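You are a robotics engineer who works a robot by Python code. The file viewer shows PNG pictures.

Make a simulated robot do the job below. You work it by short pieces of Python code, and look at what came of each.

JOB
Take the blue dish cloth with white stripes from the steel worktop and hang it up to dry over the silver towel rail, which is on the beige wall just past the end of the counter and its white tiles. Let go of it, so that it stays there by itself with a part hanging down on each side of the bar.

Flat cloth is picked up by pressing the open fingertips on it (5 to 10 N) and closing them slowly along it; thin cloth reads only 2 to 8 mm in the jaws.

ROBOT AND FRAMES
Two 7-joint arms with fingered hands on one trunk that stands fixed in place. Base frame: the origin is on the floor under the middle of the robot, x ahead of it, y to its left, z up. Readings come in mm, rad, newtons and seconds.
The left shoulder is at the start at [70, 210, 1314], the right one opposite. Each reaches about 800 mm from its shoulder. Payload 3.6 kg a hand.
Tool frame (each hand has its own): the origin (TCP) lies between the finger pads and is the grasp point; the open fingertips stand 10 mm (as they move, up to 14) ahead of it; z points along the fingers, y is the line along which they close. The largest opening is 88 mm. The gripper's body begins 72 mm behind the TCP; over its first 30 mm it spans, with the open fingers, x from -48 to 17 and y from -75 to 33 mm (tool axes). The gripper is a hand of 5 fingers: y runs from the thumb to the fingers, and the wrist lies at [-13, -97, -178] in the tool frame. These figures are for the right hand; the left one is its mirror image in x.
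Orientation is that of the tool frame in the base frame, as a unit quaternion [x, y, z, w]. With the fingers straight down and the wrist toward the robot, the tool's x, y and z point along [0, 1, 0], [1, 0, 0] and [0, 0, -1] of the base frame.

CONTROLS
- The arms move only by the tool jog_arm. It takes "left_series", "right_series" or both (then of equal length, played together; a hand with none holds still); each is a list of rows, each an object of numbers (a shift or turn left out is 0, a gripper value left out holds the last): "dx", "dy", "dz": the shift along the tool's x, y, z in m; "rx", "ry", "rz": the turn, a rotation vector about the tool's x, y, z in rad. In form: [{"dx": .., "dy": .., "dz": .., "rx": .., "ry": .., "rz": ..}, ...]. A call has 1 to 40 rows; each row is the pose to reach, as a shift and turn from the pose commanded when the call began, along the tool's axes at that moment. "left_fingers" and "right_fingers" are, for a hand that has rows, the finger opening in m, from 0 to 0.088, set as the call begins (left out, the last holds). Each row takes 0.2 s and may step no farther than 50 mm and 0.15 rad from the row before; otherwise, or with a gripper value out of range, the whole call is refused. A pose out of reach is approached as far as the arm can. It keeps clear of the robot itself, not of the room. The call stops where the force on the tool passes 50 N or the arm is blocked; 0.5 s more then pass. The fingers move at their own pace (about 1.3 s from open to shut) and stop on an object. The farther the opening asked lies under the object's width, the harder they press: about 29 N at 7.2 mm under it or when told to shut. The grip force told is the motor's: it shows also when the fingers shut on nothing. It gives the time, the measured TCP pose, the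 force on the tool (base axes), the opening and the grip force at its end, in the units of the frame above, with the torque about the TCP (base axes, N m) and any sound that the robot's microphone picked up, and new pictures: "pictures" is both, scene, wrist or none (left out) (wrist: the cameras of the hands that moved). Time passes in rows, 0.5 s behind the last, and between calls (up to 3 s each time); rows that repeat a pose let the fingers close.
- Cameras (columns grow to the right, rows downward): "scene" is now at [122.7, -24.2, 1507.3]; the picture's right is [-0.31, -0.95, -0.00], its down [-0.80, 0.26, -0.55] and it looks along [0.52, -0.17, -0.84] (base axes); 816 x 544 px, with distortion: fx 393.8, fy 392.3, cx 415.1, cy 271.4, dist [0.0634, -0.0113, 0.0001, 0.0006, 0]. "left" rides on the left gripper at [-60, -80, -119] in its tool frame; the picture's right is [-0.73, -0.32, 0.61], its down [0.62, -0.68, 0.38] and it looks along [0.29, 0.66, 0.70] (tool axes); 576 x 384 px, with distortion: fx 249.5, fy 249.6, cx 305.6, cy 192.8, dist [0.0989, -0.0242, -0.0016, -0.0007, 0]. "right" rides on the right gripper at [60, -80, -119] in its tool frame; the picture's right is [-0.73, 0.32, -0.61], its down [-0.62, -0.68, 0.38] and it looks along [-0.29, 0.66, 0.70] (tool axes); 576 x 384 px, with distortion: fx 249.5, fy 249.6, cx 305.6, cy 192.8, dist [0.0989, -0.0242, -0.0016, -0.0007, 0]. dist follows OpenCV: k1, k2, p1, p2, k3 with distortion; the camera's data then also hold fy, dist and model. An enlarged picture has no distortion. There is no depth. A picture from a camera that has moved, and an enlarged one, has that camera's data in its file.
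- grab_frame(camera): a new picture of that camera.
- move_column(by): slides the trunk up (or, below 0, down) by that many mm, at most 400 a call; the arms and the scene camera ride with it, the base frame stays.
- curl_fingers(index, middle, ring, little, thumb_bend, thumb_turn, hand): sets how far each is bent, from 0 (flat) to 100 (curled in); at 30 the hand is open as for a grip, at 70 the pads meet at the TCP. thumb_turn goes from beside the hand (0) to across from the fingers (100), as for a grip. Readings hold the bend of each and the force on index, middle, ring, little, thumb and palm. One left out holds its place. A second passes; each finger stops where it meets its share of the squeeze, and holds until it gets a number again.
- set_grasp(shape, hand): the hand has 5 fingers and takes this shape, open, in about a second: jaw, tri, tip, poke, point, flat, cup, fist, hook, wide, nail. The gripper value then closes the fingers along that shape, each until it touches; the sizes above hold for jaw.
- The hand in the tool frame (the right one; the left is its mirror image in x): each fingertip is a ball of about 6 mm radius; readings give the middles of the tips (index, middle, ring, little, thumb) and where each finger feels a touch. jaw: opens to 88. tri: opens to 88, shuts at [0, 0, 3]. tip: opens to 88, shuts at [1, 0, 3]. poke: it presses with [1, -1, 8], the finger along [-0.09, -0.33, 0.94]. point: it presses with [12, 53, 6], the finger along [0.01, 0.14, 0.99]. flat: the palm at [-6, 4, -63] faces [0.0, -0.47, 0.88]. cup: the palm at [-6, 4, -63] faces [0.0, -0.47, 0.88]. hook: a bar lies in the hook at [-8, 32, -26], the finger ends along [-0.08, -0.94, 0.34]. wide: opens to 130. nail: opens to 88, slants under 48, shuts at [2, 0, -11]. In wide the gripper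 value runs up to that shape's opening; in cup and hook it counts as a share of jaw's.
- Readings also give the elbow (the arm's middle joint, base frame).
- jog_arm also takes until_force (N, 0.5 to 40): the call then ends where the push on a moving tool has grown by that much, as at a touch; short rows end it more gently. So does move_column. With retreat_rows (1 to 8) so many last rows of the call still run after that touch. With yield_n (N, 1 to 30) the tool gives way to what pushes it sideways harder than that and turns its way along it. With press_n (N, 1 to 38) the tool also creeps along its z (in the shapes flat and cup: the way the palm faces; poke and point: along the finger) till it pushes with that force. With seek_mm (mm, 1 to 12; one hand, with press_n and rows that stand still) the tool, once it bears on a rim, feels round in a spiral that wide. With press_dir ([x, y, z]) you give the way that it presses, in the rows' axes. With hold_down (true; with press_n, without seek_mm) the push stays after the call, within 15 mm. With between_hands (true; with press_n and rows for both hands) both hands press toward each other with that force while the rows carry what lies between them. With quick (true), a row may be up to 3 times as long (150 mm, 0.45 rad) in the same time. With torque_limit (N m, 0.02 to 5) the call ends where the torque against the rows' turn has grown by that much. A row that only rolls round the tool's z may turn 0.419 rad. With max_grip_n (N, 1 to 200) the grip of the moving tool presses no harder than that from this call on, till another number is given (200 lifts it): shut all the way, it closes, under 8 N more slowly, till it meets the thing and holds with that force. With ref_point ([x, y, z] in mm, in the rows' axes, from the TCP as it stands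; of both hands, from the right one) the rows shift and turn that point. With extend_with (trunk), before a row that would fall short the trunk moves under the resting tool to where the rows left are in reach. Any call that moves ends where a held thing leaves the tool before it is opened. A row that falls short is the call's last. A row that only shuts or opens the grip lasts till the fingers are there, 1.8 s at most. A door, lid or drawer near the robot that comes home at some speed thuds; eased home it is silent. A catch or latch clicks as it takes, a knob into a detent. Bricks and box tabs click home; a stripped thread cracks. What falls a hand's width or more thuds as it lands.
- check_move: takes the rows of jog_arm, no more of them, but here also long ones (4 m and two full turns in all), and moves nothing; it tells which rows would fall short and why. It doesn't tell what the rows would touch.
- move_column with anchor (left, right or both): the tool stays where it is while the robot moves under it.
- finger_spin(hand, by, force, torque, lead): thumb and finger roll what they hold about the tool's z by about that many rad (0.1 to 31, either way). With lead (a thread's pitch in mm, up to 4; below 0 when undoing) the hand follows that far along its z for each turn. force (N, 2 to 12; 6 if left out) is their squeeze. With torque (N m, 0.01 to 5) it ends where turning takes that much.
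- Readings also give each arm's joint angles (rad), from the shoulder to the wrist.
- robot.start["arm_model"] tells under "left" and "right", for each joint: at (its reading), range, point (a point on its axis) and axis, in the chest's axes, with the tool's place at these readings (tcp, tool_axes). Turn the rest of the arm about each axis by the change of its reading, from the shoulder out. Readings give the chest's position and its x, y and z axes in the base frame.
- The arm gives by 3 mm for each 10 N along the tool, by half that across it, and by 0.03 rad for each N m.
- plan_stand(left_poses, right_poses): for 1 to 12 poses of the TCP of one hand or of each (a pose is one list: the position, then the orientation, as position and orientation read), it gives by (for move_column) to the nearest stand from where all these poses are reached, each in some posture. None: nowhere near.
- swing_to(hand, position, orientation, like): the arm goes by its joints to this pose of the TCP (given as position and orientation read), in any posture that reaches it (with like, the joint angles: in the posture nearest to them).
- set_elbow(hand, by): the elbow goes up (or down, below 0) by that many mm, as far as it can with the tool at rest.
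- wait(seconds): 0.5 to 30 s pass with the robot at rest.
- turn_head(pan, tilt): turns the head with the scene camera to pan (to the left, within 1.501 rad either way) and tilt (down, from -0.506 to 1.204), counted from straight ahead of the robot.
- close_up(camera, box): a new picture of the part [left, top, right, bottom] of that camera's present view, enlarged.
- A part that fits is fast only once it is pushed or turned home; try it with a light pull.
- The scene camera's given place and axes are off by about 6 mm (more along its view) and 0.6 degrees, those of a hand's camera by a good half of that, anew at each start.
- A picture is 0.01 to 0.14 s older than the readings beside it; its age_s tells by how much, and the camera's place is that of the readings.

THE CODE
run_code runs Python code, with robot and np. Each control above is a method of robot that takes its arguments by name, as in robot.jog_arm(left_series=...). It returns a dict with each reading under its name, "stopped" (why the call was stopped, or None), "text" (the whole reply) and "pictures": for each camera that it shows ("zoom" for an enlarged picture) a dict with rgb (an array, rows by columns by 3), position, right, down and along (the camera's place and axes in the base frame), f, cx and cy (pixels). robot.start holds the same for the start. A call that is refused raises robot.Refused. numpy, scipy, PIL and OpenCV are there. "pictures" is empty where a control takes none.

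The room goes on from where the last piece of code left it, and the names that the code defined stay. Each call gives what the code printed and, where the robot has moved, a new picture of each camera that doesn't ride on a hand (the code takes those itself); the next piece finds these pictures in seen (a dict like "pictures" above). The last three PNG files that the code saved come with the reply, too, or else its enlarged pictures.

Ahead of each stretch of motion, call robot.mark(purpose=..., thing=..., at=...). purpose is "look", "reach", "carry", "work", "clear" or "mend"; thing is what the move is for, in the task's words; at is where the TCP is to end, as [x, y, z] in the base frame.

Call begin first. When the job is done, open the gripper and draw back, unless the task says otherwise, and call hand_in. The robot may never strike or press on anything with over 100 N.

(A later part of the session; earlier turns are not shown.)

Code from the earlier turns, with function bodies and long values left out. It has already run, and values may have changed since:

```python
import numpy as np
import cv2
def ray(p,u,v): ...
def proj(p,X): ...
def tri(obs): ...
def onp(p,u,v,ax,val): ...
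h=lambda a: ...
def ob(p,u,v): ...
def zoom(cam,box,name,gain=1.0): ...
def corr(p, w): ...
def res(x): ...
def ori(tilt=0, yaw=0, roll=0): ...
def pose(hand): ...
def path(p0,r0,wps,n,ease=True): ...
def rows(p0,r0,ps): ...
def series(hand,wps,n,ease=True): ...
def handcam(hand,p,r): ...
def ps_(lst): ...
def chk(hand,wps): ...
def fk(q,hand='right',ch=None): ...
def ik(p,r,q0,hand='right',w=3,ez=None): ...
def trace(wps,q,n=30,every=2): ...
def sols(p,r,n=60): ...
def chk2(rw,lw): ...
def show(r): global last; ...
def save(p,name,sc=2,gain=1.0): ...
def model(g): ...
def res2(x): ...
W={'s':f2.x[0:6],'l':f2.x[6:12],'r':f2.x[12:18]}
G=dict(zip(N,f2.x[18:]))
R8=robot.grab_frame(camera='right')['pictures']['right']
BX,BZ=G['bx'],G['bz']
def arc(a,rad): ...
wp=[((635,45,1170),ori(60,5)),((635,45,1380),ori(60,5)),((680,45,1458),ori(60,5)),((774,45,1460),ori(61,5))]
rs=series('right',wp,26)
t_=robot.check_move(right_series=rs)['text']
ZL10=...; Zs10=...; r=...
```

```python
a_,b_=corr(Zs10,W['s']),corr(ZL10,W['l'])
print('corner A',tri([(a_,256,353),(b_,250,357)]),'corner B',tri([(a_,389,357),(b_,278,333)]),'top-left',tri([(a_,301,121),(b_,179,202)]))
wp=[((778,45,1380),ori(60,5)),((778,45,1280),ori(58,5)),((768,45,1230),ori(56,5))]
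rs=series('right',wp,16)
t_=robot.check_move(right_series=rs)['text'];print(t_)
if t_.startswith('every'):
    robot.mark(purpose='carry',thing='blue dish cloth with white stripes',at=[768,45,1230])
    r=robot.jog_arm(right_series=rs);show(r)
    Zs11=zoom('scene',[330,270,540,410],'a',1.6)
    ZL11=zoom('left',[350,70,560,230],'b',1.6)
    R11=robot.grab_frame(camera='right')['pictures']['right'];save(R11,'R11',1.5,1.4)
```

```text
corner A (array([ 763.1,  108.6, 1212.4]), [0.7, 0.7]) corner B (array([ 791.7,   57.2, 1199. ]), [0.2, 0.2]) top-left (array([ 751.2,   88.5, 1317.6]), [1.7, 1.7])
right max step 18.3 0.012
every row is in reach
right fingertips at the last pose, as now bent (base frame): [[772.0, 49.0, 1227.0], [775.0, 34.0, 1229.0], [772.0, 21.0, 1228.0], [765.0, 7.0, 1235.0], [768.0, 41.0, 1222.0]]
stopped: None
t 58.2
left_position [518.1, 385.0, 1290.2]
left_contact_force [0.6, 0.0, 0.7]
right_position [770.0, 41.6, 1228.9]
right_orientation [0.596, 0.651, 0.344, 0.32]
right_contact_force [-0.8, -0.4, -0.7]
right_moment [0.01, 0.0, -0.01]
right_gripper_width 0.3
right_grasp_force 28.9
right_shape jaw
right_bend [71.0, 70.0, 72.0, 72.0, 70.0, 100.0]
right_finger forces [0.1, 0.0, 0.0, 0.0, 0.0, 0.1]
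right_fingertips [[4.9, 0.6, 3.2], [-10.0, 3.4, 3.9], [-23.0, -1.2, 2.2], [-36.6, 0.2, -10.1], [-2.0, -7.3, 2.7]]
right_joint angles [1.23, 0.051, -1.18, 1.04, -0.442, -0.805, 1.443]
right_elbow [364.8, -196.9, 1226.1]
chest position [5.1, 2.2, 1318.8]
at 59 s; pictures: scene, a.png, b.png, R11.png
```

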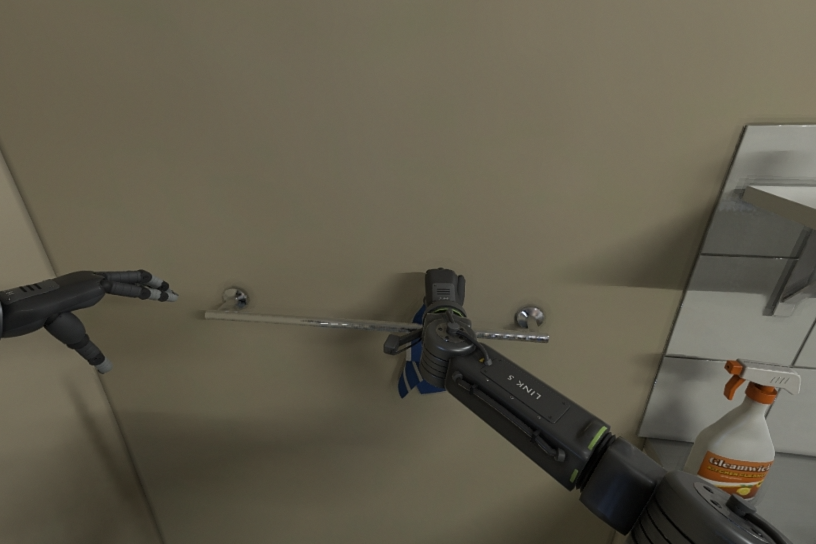

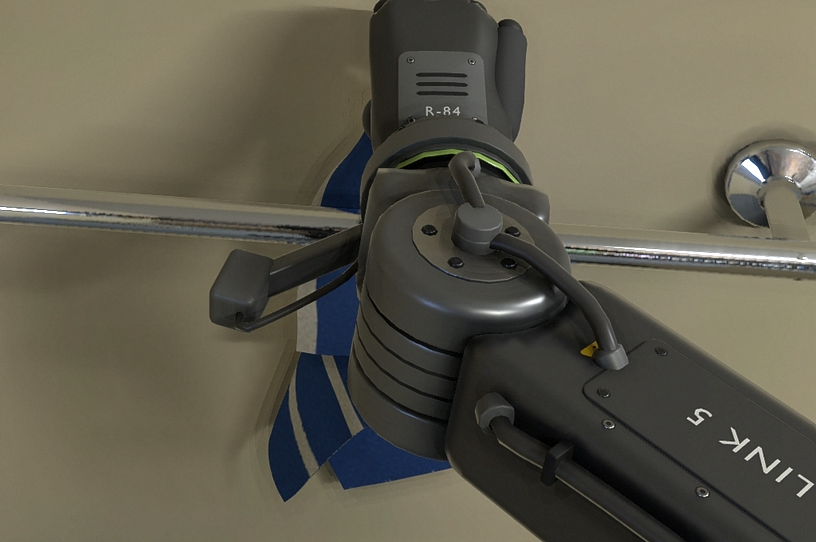

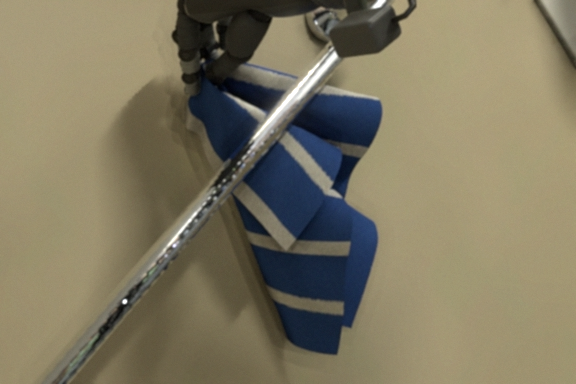

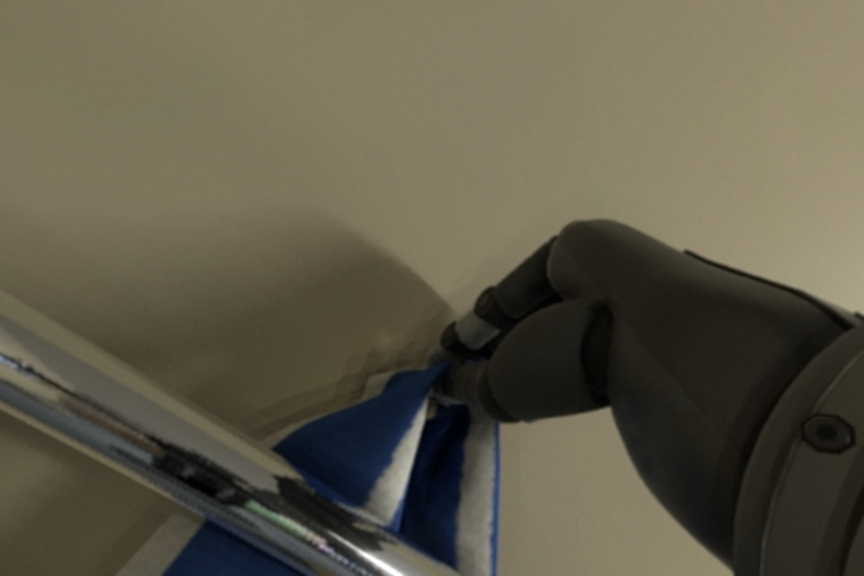

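```python
wp=[((725,44,1222),ori(60,5)),((692,44,1202),ori(68,6)),((682,44,1170),ori(76,8)),((686,44,1132),ori(84,10))]
rs=series('right',wp,14)
t_=robot.check_move(right_series=rs)['text'];print(t_)
print(chk('right',wp+[((690,44,1080),ori(88,12)),((690,44,1060),ori(88,12)),((600,35,1060),ori(75,12))]))
if t_.startswith('every'):
    robot.mark(purpose='work',thing='blue dish cloth with white stripes',at=[686,44,1132])
    r=robot.jog_arm(right_series=rs);show(r)
    Zs12=zoom('scene',[330,270,540,410],'a',1.6)
    ZL12=zoom('left',[380,90,560,220],'b',1.6)
    R12=robot.grab_frame(camera='right')['pictures']['right'];save(R12,'R12',1.5,1.4)
```

```text
right max step 15.5 0.054
every row is in reach
right fingertips at the last pose, as now bent (base frame): [[688.0, 51.0, 1133.0], [692.0, 37.0, 1134.0], [691.0, 23.0, 1131.0], [682.0, 9.0, 1133.0], [689.0, 44.0, 1125.0]]
every row is in reach
right fingertips at the last pose, as now bent (base frame): [[602.0, 42.0, 1060.0], [607.0, 28.0, 1062.0], [606.0, 15.0, 1058.0], [598.0, 0.0, 1062.0], [602.0, 35.0, 1052.0]]
stopped: None
t 64.5
left_position [518.0, 385.0, 1290.2]
left_contact_force [0.3, -0.1, 0.3]
right_position [685.9, 45.7, 1132.2]
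right_orientation [0.477, 0.569, 0.513, 0.43]
right_contact_force [0.1, -0.1, -1.0]
right_moment [0.03, 0.01, -0.03]
right_gripper_width 0.3
right_grasp_force 29.4
right_shape jaw
right_bend [71.0, 70.0, 72.0, 72.0, 70.0, 100.0]
right_finger forces [0.0, 0.0, 0.0, 0.0, 0.1, 0.1]
right_fingertips [[4.9, 0.6, 3.2], [-10.1, 2.7, 4.5], [-23.0, -1.2, 2.2], [-36.6, 0.2, -10.1], [-3.2, -5.4, 2.7]]
right_joint angles [0.941, 0.106, -1.408, 1.042, -1.412, -1.084, 2.26]
right_elbow [320.0, -217.3, 1141.0]
chest position [4.7, 2.2, 1318.9]
at 65 s; pictures: scene, a.png, b.png, R12.png
```

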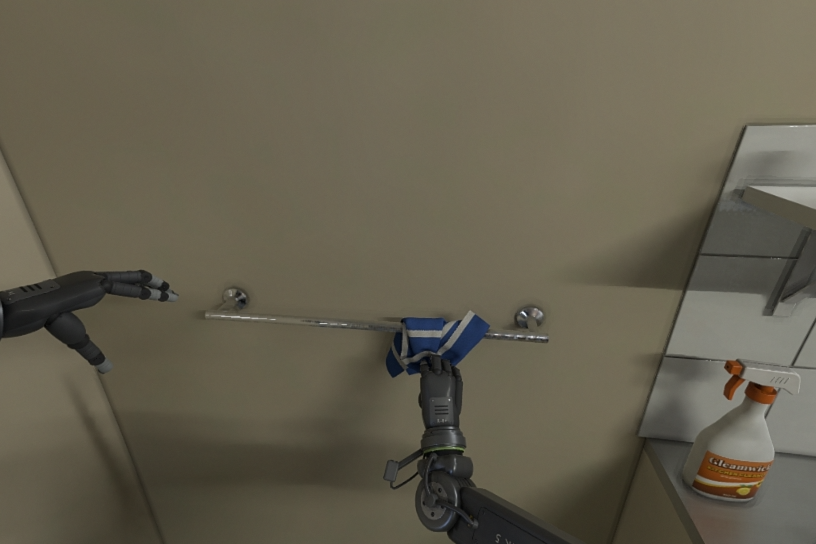

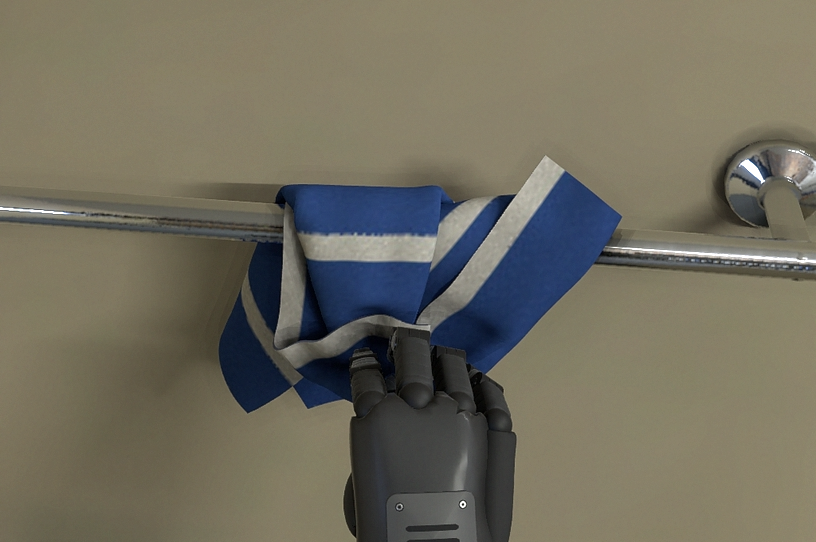

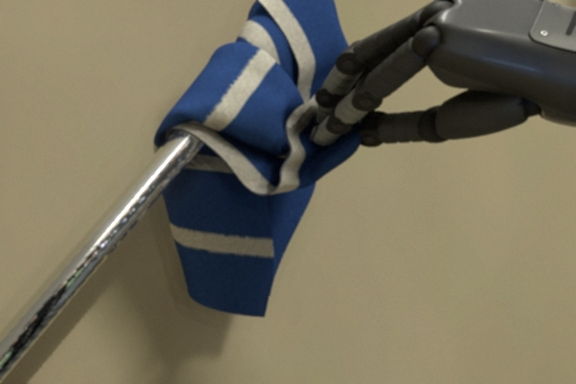

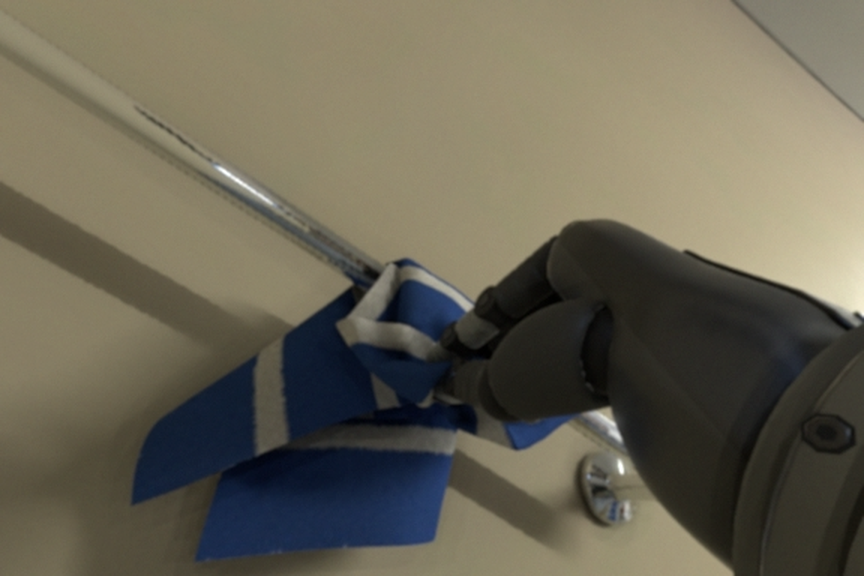

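```python
a_,b_,c_=corr(Zs12,W['s']),corr(ZL12,W['l']),corr(R12,W['r'])
print('corner A',tri([(a_,248,412),(b_,266,316),(c_,132/1.5,504/1.5)]))
print('corner B',tri([(a_,309,407),(c_,195/1.5,560/1.5)]))
print('left loop',tri([(a_,277,350),(b_,272,192),(c_,337/1.5,324/1.5)]))
print('right bottom',onp(c_,435/1.5,540/1.5,0,770),'right flap',onp(a_,546,156,0,735),onp(a_,621,216,0,725))
print('top of drape',onp(a_,360,186,0,740))
ZR12=zoom('right',[70,150,430,384],'a',1.8)
ZL12b=zoom('left',[400,60,560,180],'b',1.8)
Zs12b=zoom('scene',[380,300,500,385],'c',1.8)
```

```text
corner A (array([ 743.5,  112.8, 1048.3]), [1.9, 1.6, 0.7])
corner B (array([ 764.6,   84.4, 1039.3]), [0.2, 0.2])
left loop (array([ 700.5,   91.7, 1125.1]), [0.6, 1.0, 1.2])
right bottom [ 770.    -9.7 1082.8] right flap [ 735.   -24.1 1215. ] [ 725.   -58.2 1192.9]
top of drape [ 740.    58.3 1189.9]
at 65 s; pictures: a.png, b.png, c.png
```

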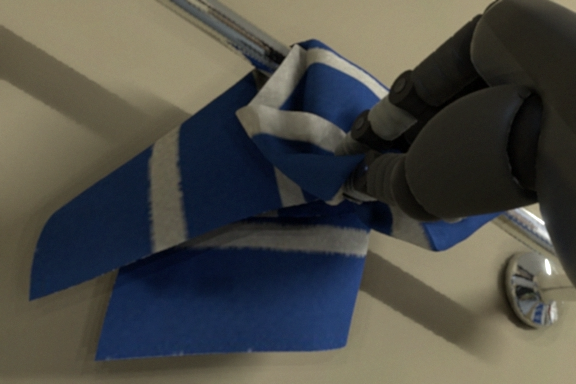

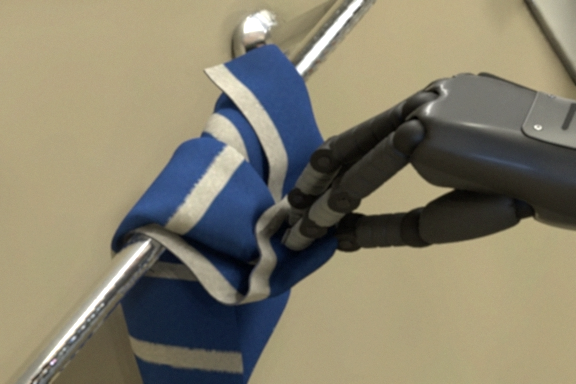

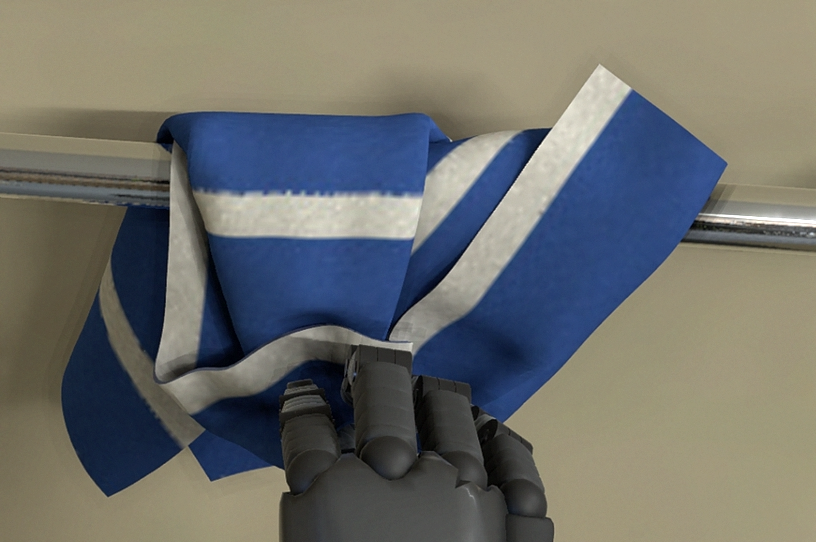

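```python
wp=[((691,45,1113),ori(87,11))]
rs=series('right',wp,5)
robot.mark(purpose='work',thing='blue dish cloth with white stripes',at=[691,45,1113])
r=robot.jog_arm(right_series=rs);show(r)
Zs13=zoom('scene',[380,300,500,385],'a',1.8)
ZL13=zoom('left',[390,80,560,210],'b',1.8)
ZR13=zoom('right',[70,120,430,384],'c',1.8)
```

```text
right max step 5.0 0.013
stopped: None
t 66.8
left_position [518.0, 385.1, 1290.2]
left_contact_force [0.3, 0.8, 1.3]
right_position [691.3, 46.3, 1112.7]
right_orientation [0.461, 0.56, 0.532, 0.437]
right_contact_force [0.4, -0.4, 0.1]
right_moment [0.02, 0.0, -0.02]
right_gripper_width 0.3
right_grasp_force 29.0
right_shape jaw
right_bend [71.0, 70.0, 72.0, 72.0, 70.0, 100.0]
right_finger forces [0.0, 0.0, 0.0, 0.0, 0.1, 0.0]
right_fingertips [[4.9, 0.6, 3.2], [-10.1, 2.7, 4.5], [-23.0, -1.2, 2.2], [-36.6, 0.2, -10.1], [-3.2, -5.4, 2.7]]
right_joint angles [0.937, 0.04, -1.457, 0.853, -1.51, -1.145, 2.435]
right_elbow [320.8, -192.5, 1138.7]
chest position [4.7, 2.4, 1318.9]
at 67 s; pictures: scene, a.png, b.png, c.png
```

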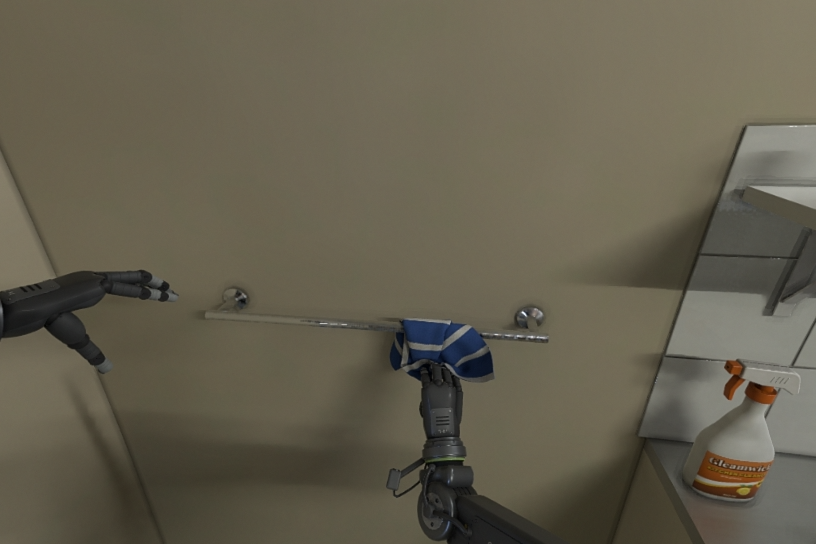

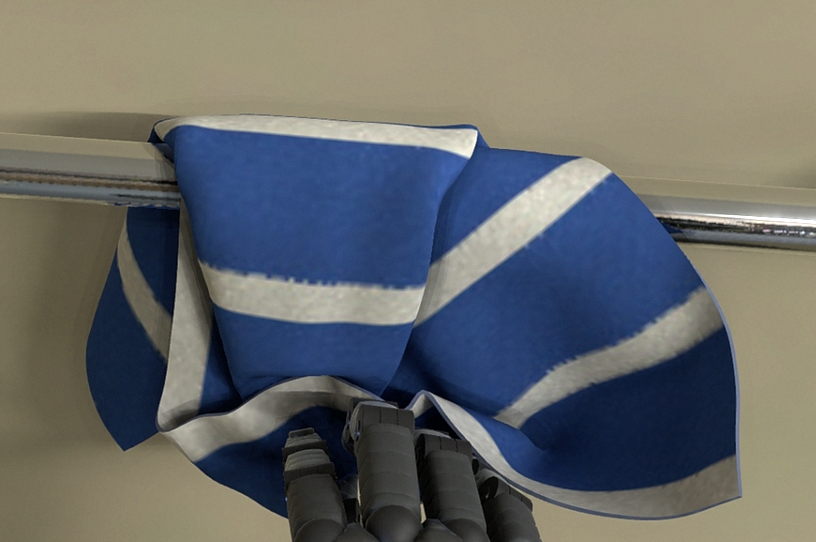

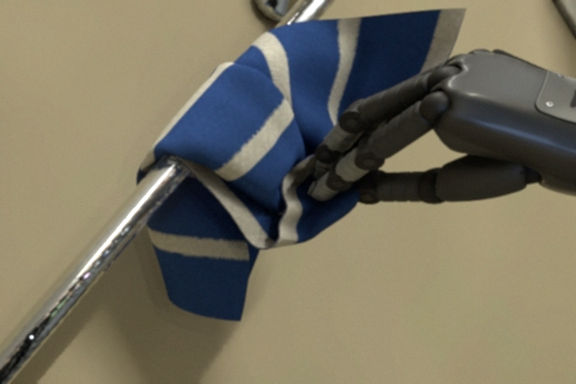

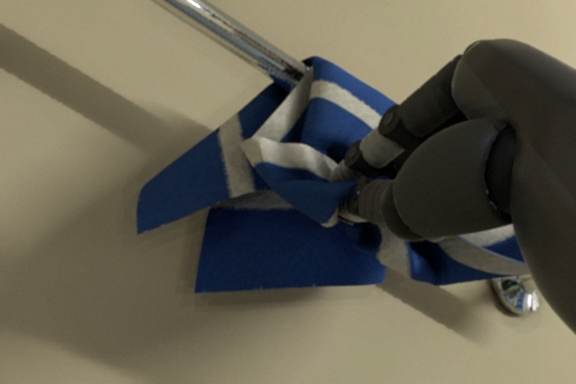

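```python
a_,b_,c_=corr(Zs13,W['s']),corr(ZL13,W['l']),corr(ZR13,W['r'])
print('corner A',tri([(a_,125,450),(b_,241,321),(c_,138,234)]),'right flap corner',tri([(a_,741,497),(b_,465,8)]))
robot.mark(purpose='clear',thing='blue dish cloth with white stripes',at=[691,46,1113])
r=robot.jog_arm(right_series=[{'dz':0.0}]*4,right_fingers=0.046);show(r)
Zs14=zoom('scene',[375,305,510,400],'a',1.8)
ZL14=zoom('left',[390,80,560,210],'b',1.8)
ZR14=zoom('right',[70,120,430,384],'c',1.8)
```

```text
corner A (array([ 742. ,  107.2, 1065.6]), [0.9, 1.2, 1.5]) right flap corner (array([ 659. ,  -63.4, 1135.7]), [0.4, 0.4])
stopped: None
t 68.9
left_position [518.0, 385.0, 1290.2]
left_contact_force [0.7, -0.3, -0.5]
right_position [691.4, 46.3, 1112.9]
right_orientation [0.461, 0.558, 0.532, 0.439]
right_contact_force [-0.9, -0.1, -0.9]
right_mean force [0.19, 0.07, 0.07]
right_moment [0.0, -0.02, -0.02]
right_gripper_width 46.6
right_grasp_force 0.1
right_shape jaw
right_bend [49.0, 49.0, 49.0, 49.0, 48.0, 100.0]
right_finger forces [0.1, 0.1, 0.0, 0.0, 0.0, 0.0]
right_fingertips [[5.2, 29.0, 2.6], [-8.8, 29.5, 2.7], [-23.1, 28.9, 0.5], [-36.3, 30.8, -10.2], [-0.2, -29.3, 3.7]]
right_joint angles [0.937, 0.04, -1.456, 0.853, -1.51, -1.145, 2.433]
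right_elbow [320.8, -192.5, 1138.7]
chest position [4.7, 2.3, 1318.9]
at 69 s; pictures: scene, a.png, b.png, c.png
```

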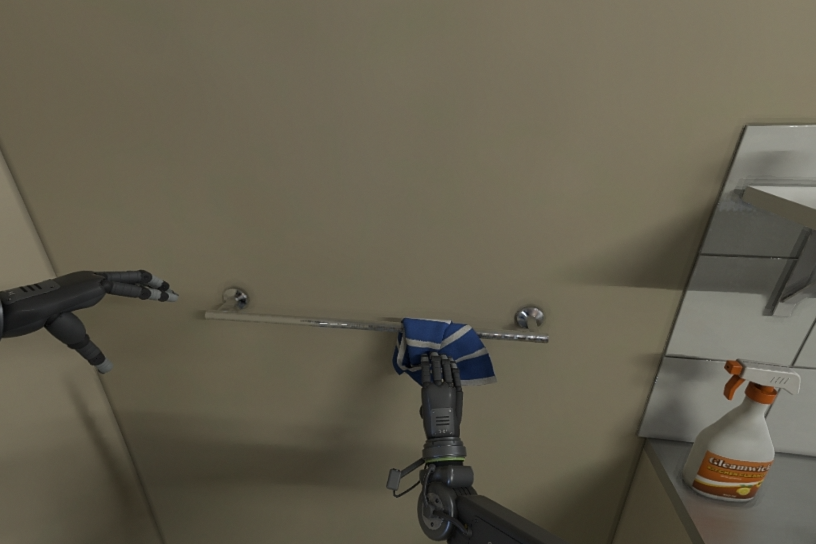

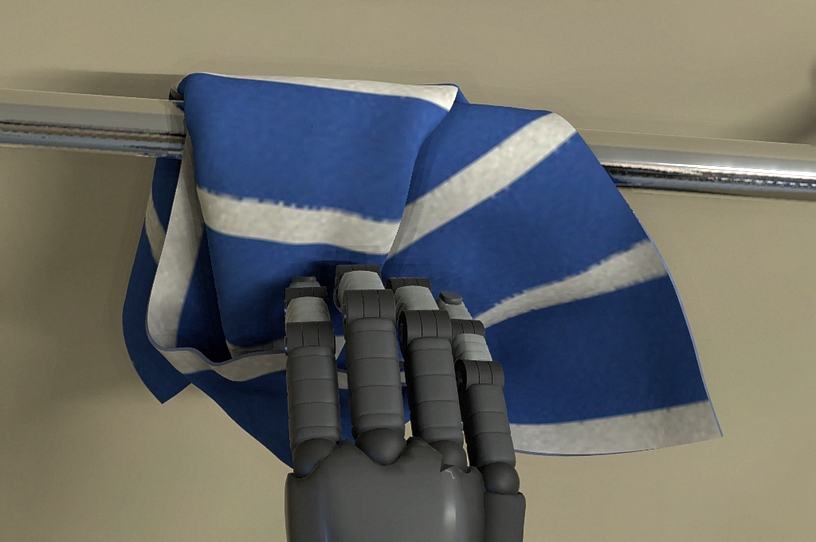

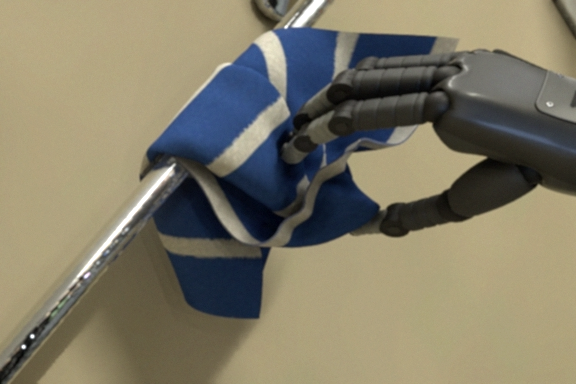

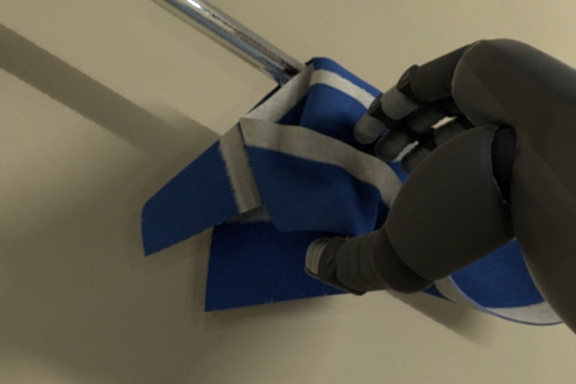

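```python
wp=[((660,45,1100),ori(86,11)),((560,15,1085),ori(70,16))]
rs=series('right',wp,14)
t_=robot.check_move(right_series=rs)['text'];print(t_)
if t_.startswith('every'):
    robot.mark(purpose='clear',thing='blue dish cloth with white stripes',at=[560,15,1085])
    r=robot.jog_arm(right_series=rs,right_fingers=0.088);show(r)
    Zs15=zoom('scene',[375,305,510,400],'a',1.8)
    ZL15=zoom('left',[390,80,560,210],'b',1.8)
    R15=robot.grab_frame(camera='right')['pictures']['right'];save(R15,'R15',2,1.4)
```

```text
right max step 12.9 0.046
every row is in reach
right fingertips at the last pose, as now bent (base frame): [[571.0, 22.0, 1111.0], [575.0, 8.0, 1111.0], [576.0, -6.0, 1112.0], [571.0, -21.0, 1117.0], [553.0, 11.0, 1056.0]]
stopped: None
t 72.6
left_position [517.9, 384.9, 1290.2]
left_contact_force [-0.4, -0.4, -0.6]
right_position [560.2, 12.2, 1086.5]
right_orientation [0.492, 0.655, 0.458, 0.344]
right_contact_force [1.3, 0.7, 0.8]
right_moment [0.01, 0.0, 0.02]
right_gripper_width 82.0
right_grasp_force 0.0
right_shape jaw
right_bend [31.0, 30.0, 30.0, 31.0, 34.0, 97.0]
right_finger forces [0.0, 0.0, 0.0, 0.0, 0.1, 0.0]
right_fingertips [[4.3, 47.9, 2.3], [-10.1, 50.4, 3.8], [-23.3, 49.7, -0.9], [-35.8, 47.8, -16.5], [0.2, -51.1, 0.5]]
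right_joint angles [0.747, 0.48, -1.442, 1.761, -1.178, -1.072, 1.888]
right_elbow [265.7, -327.8, 1114.4]
chest position [2.5, 0.9, 1317.9]
at 74 s; pictures: scene, a.png, b.png, R15.png
```

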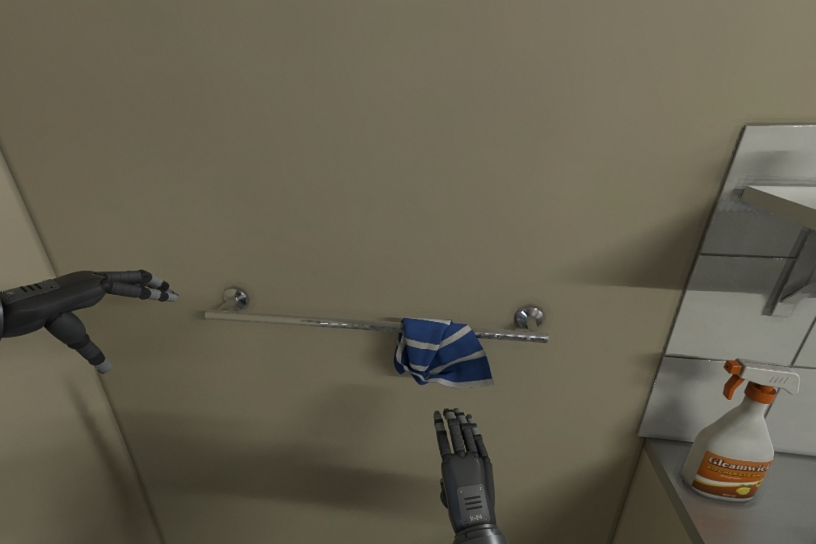

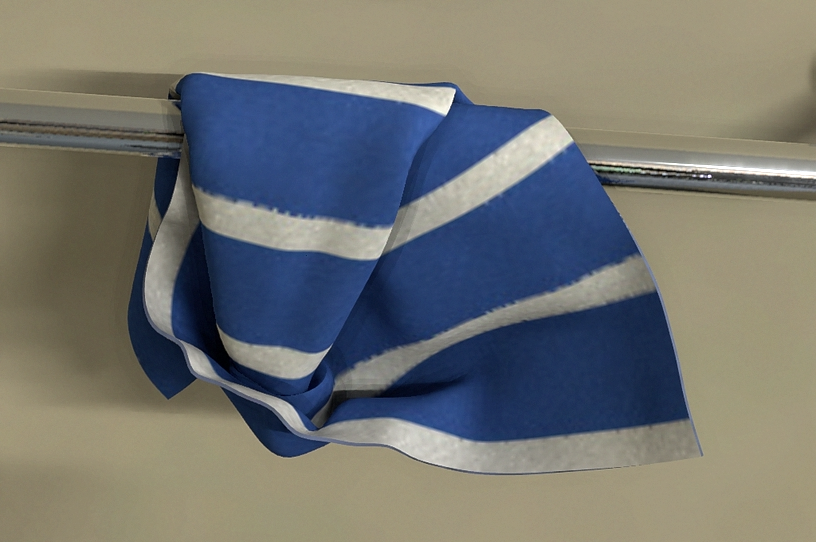

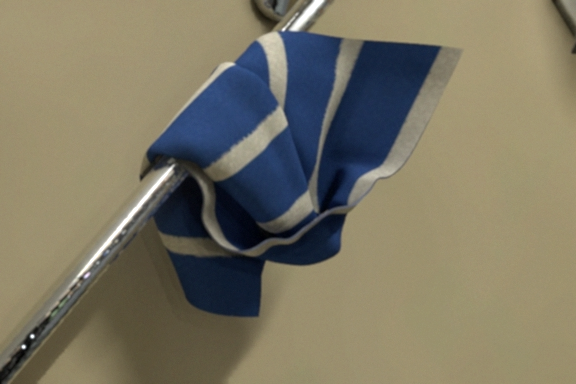

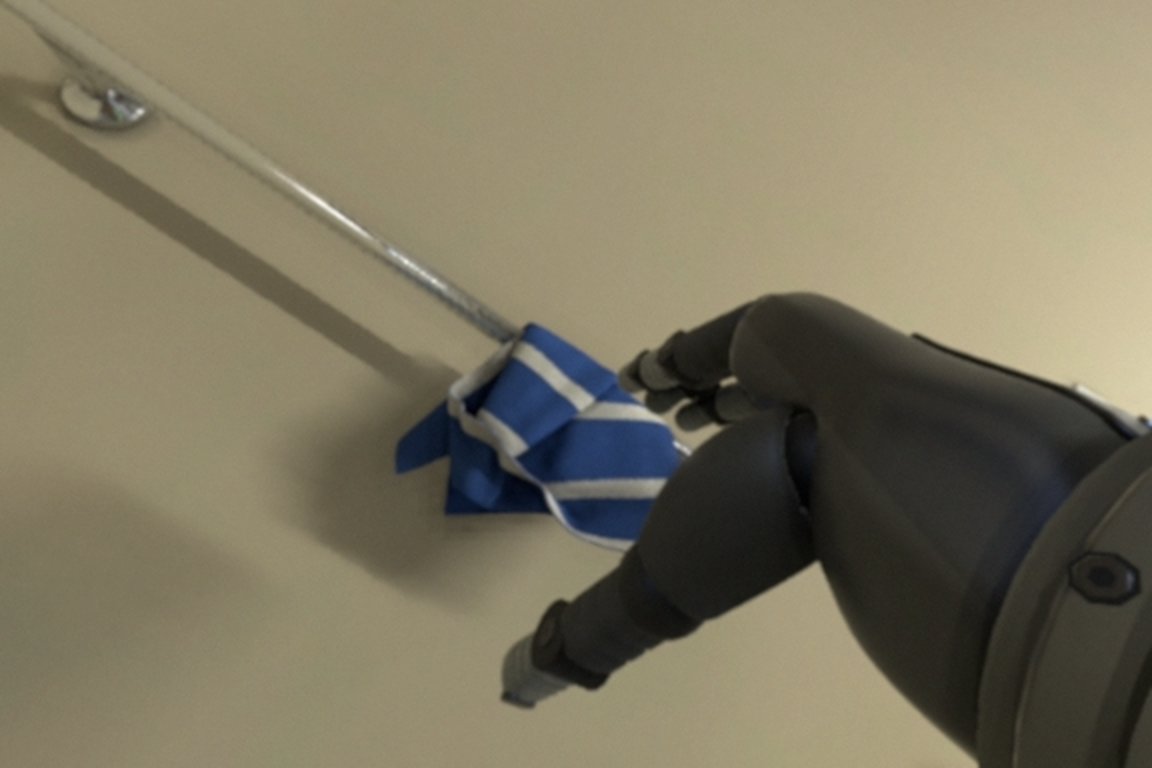

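```python
r=robot.wait(seconds=6);last=dict(r)
Zs16=zoom('scene',[375,305,510,400],'a',1.8)
ZL16=zoom('left',[390,80,560,210],'b',1.8)
ZR16=zoom('right',[180,150,360,290],'c',1.6)
def flow(p,q):
    g0,g1=[cv2.cvtColor(x['rgb'],cv2.COLOR_RGB2GRAY) for x in (p,q)]
    pts=cv2.goodFeaturesToTrack(g0,30,0.05,15);p1,st,_=cv2.calcOpticalFlowPyrLK(g0,g1,pts,None)
    return np.linalg.norm((p1-pts)[st[:,0]==1][:,0],axis=1).round(1)
print(flow(Zs15,Zs16));print(flow(ZL15,ZL16))
a_,b_,c_=corr(Zs15,W['s']),corr(ZL15,W['l']),corr(R15,W['r'])
print('rear corner A',tri([(a_,168,399),(b_,259,316),(c_,h(397),h(473))]))
print('front right corner',tri([(a_,703,456),(b_,462,48)]))
print('front lowest fold',tri([(a_,290,456),(b_,328,260),(c_,h(490),h(505))]))
print('front edge',tri([(a_,490,473),(b_,388,176)]))
```

```text
[0.1 0.2 0.  0.2 0.2 0.  0.2 0.  0.  0.2 0.2 0.3 0.1 0.2 0.2 0.2 0.2]
[16.6  0.1  0.6  0.9  1.   0.3  1.8 16.2  0.7  0.9  0.3  0.6  0.4  5.3  0.4  0.9  1.   0.1]
rear corner A (array([ 738.7,   97.5, 1059.3]), [0.2, 0.3, 0.3])
front right corner (array([ 674.8,  -70.5, 1109.1]), [0.3, 0.3])
front lowest fold (array([ 712.8,   49.3, 1066. ]), [5.5, 6.1, 10.7])
front edge (array([ 704.9,   -9.8, 1071. ]), [1.5, 1.5])
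at 83 s; pictures: scene, a.png, b.png, c.png
```

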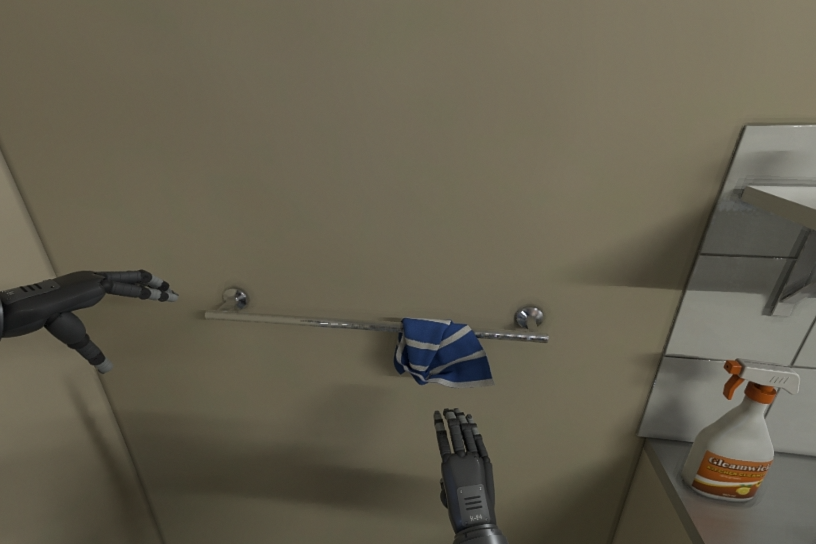

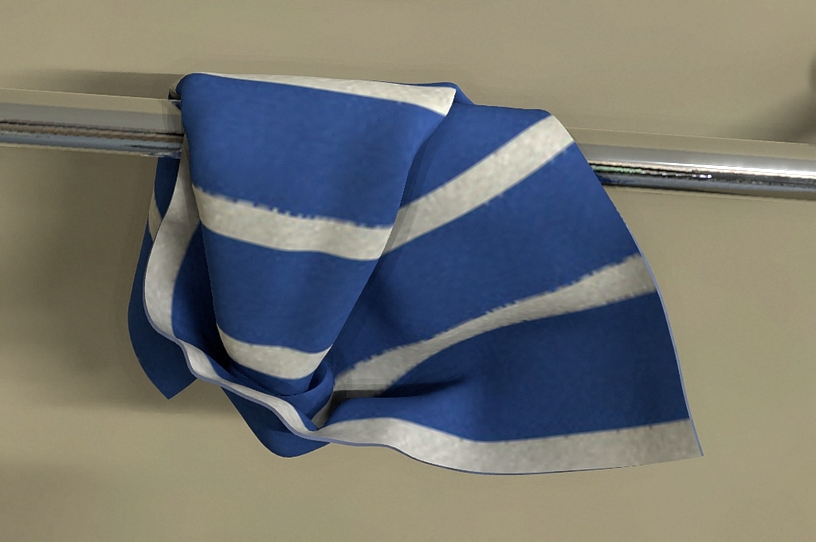

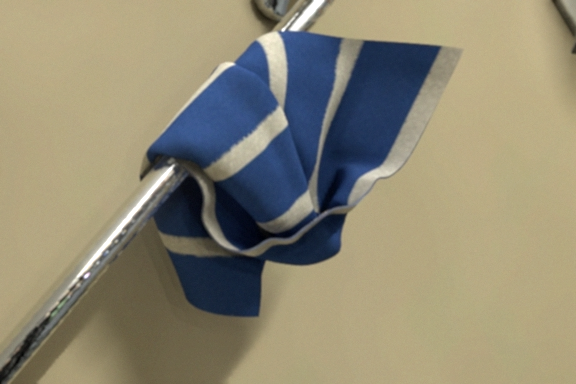

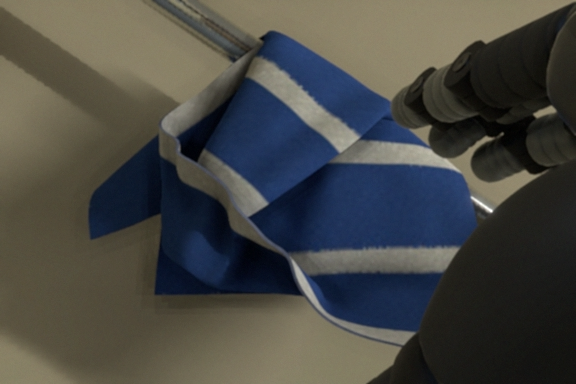

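Request:
hand_in()

```text
Handed in.
```

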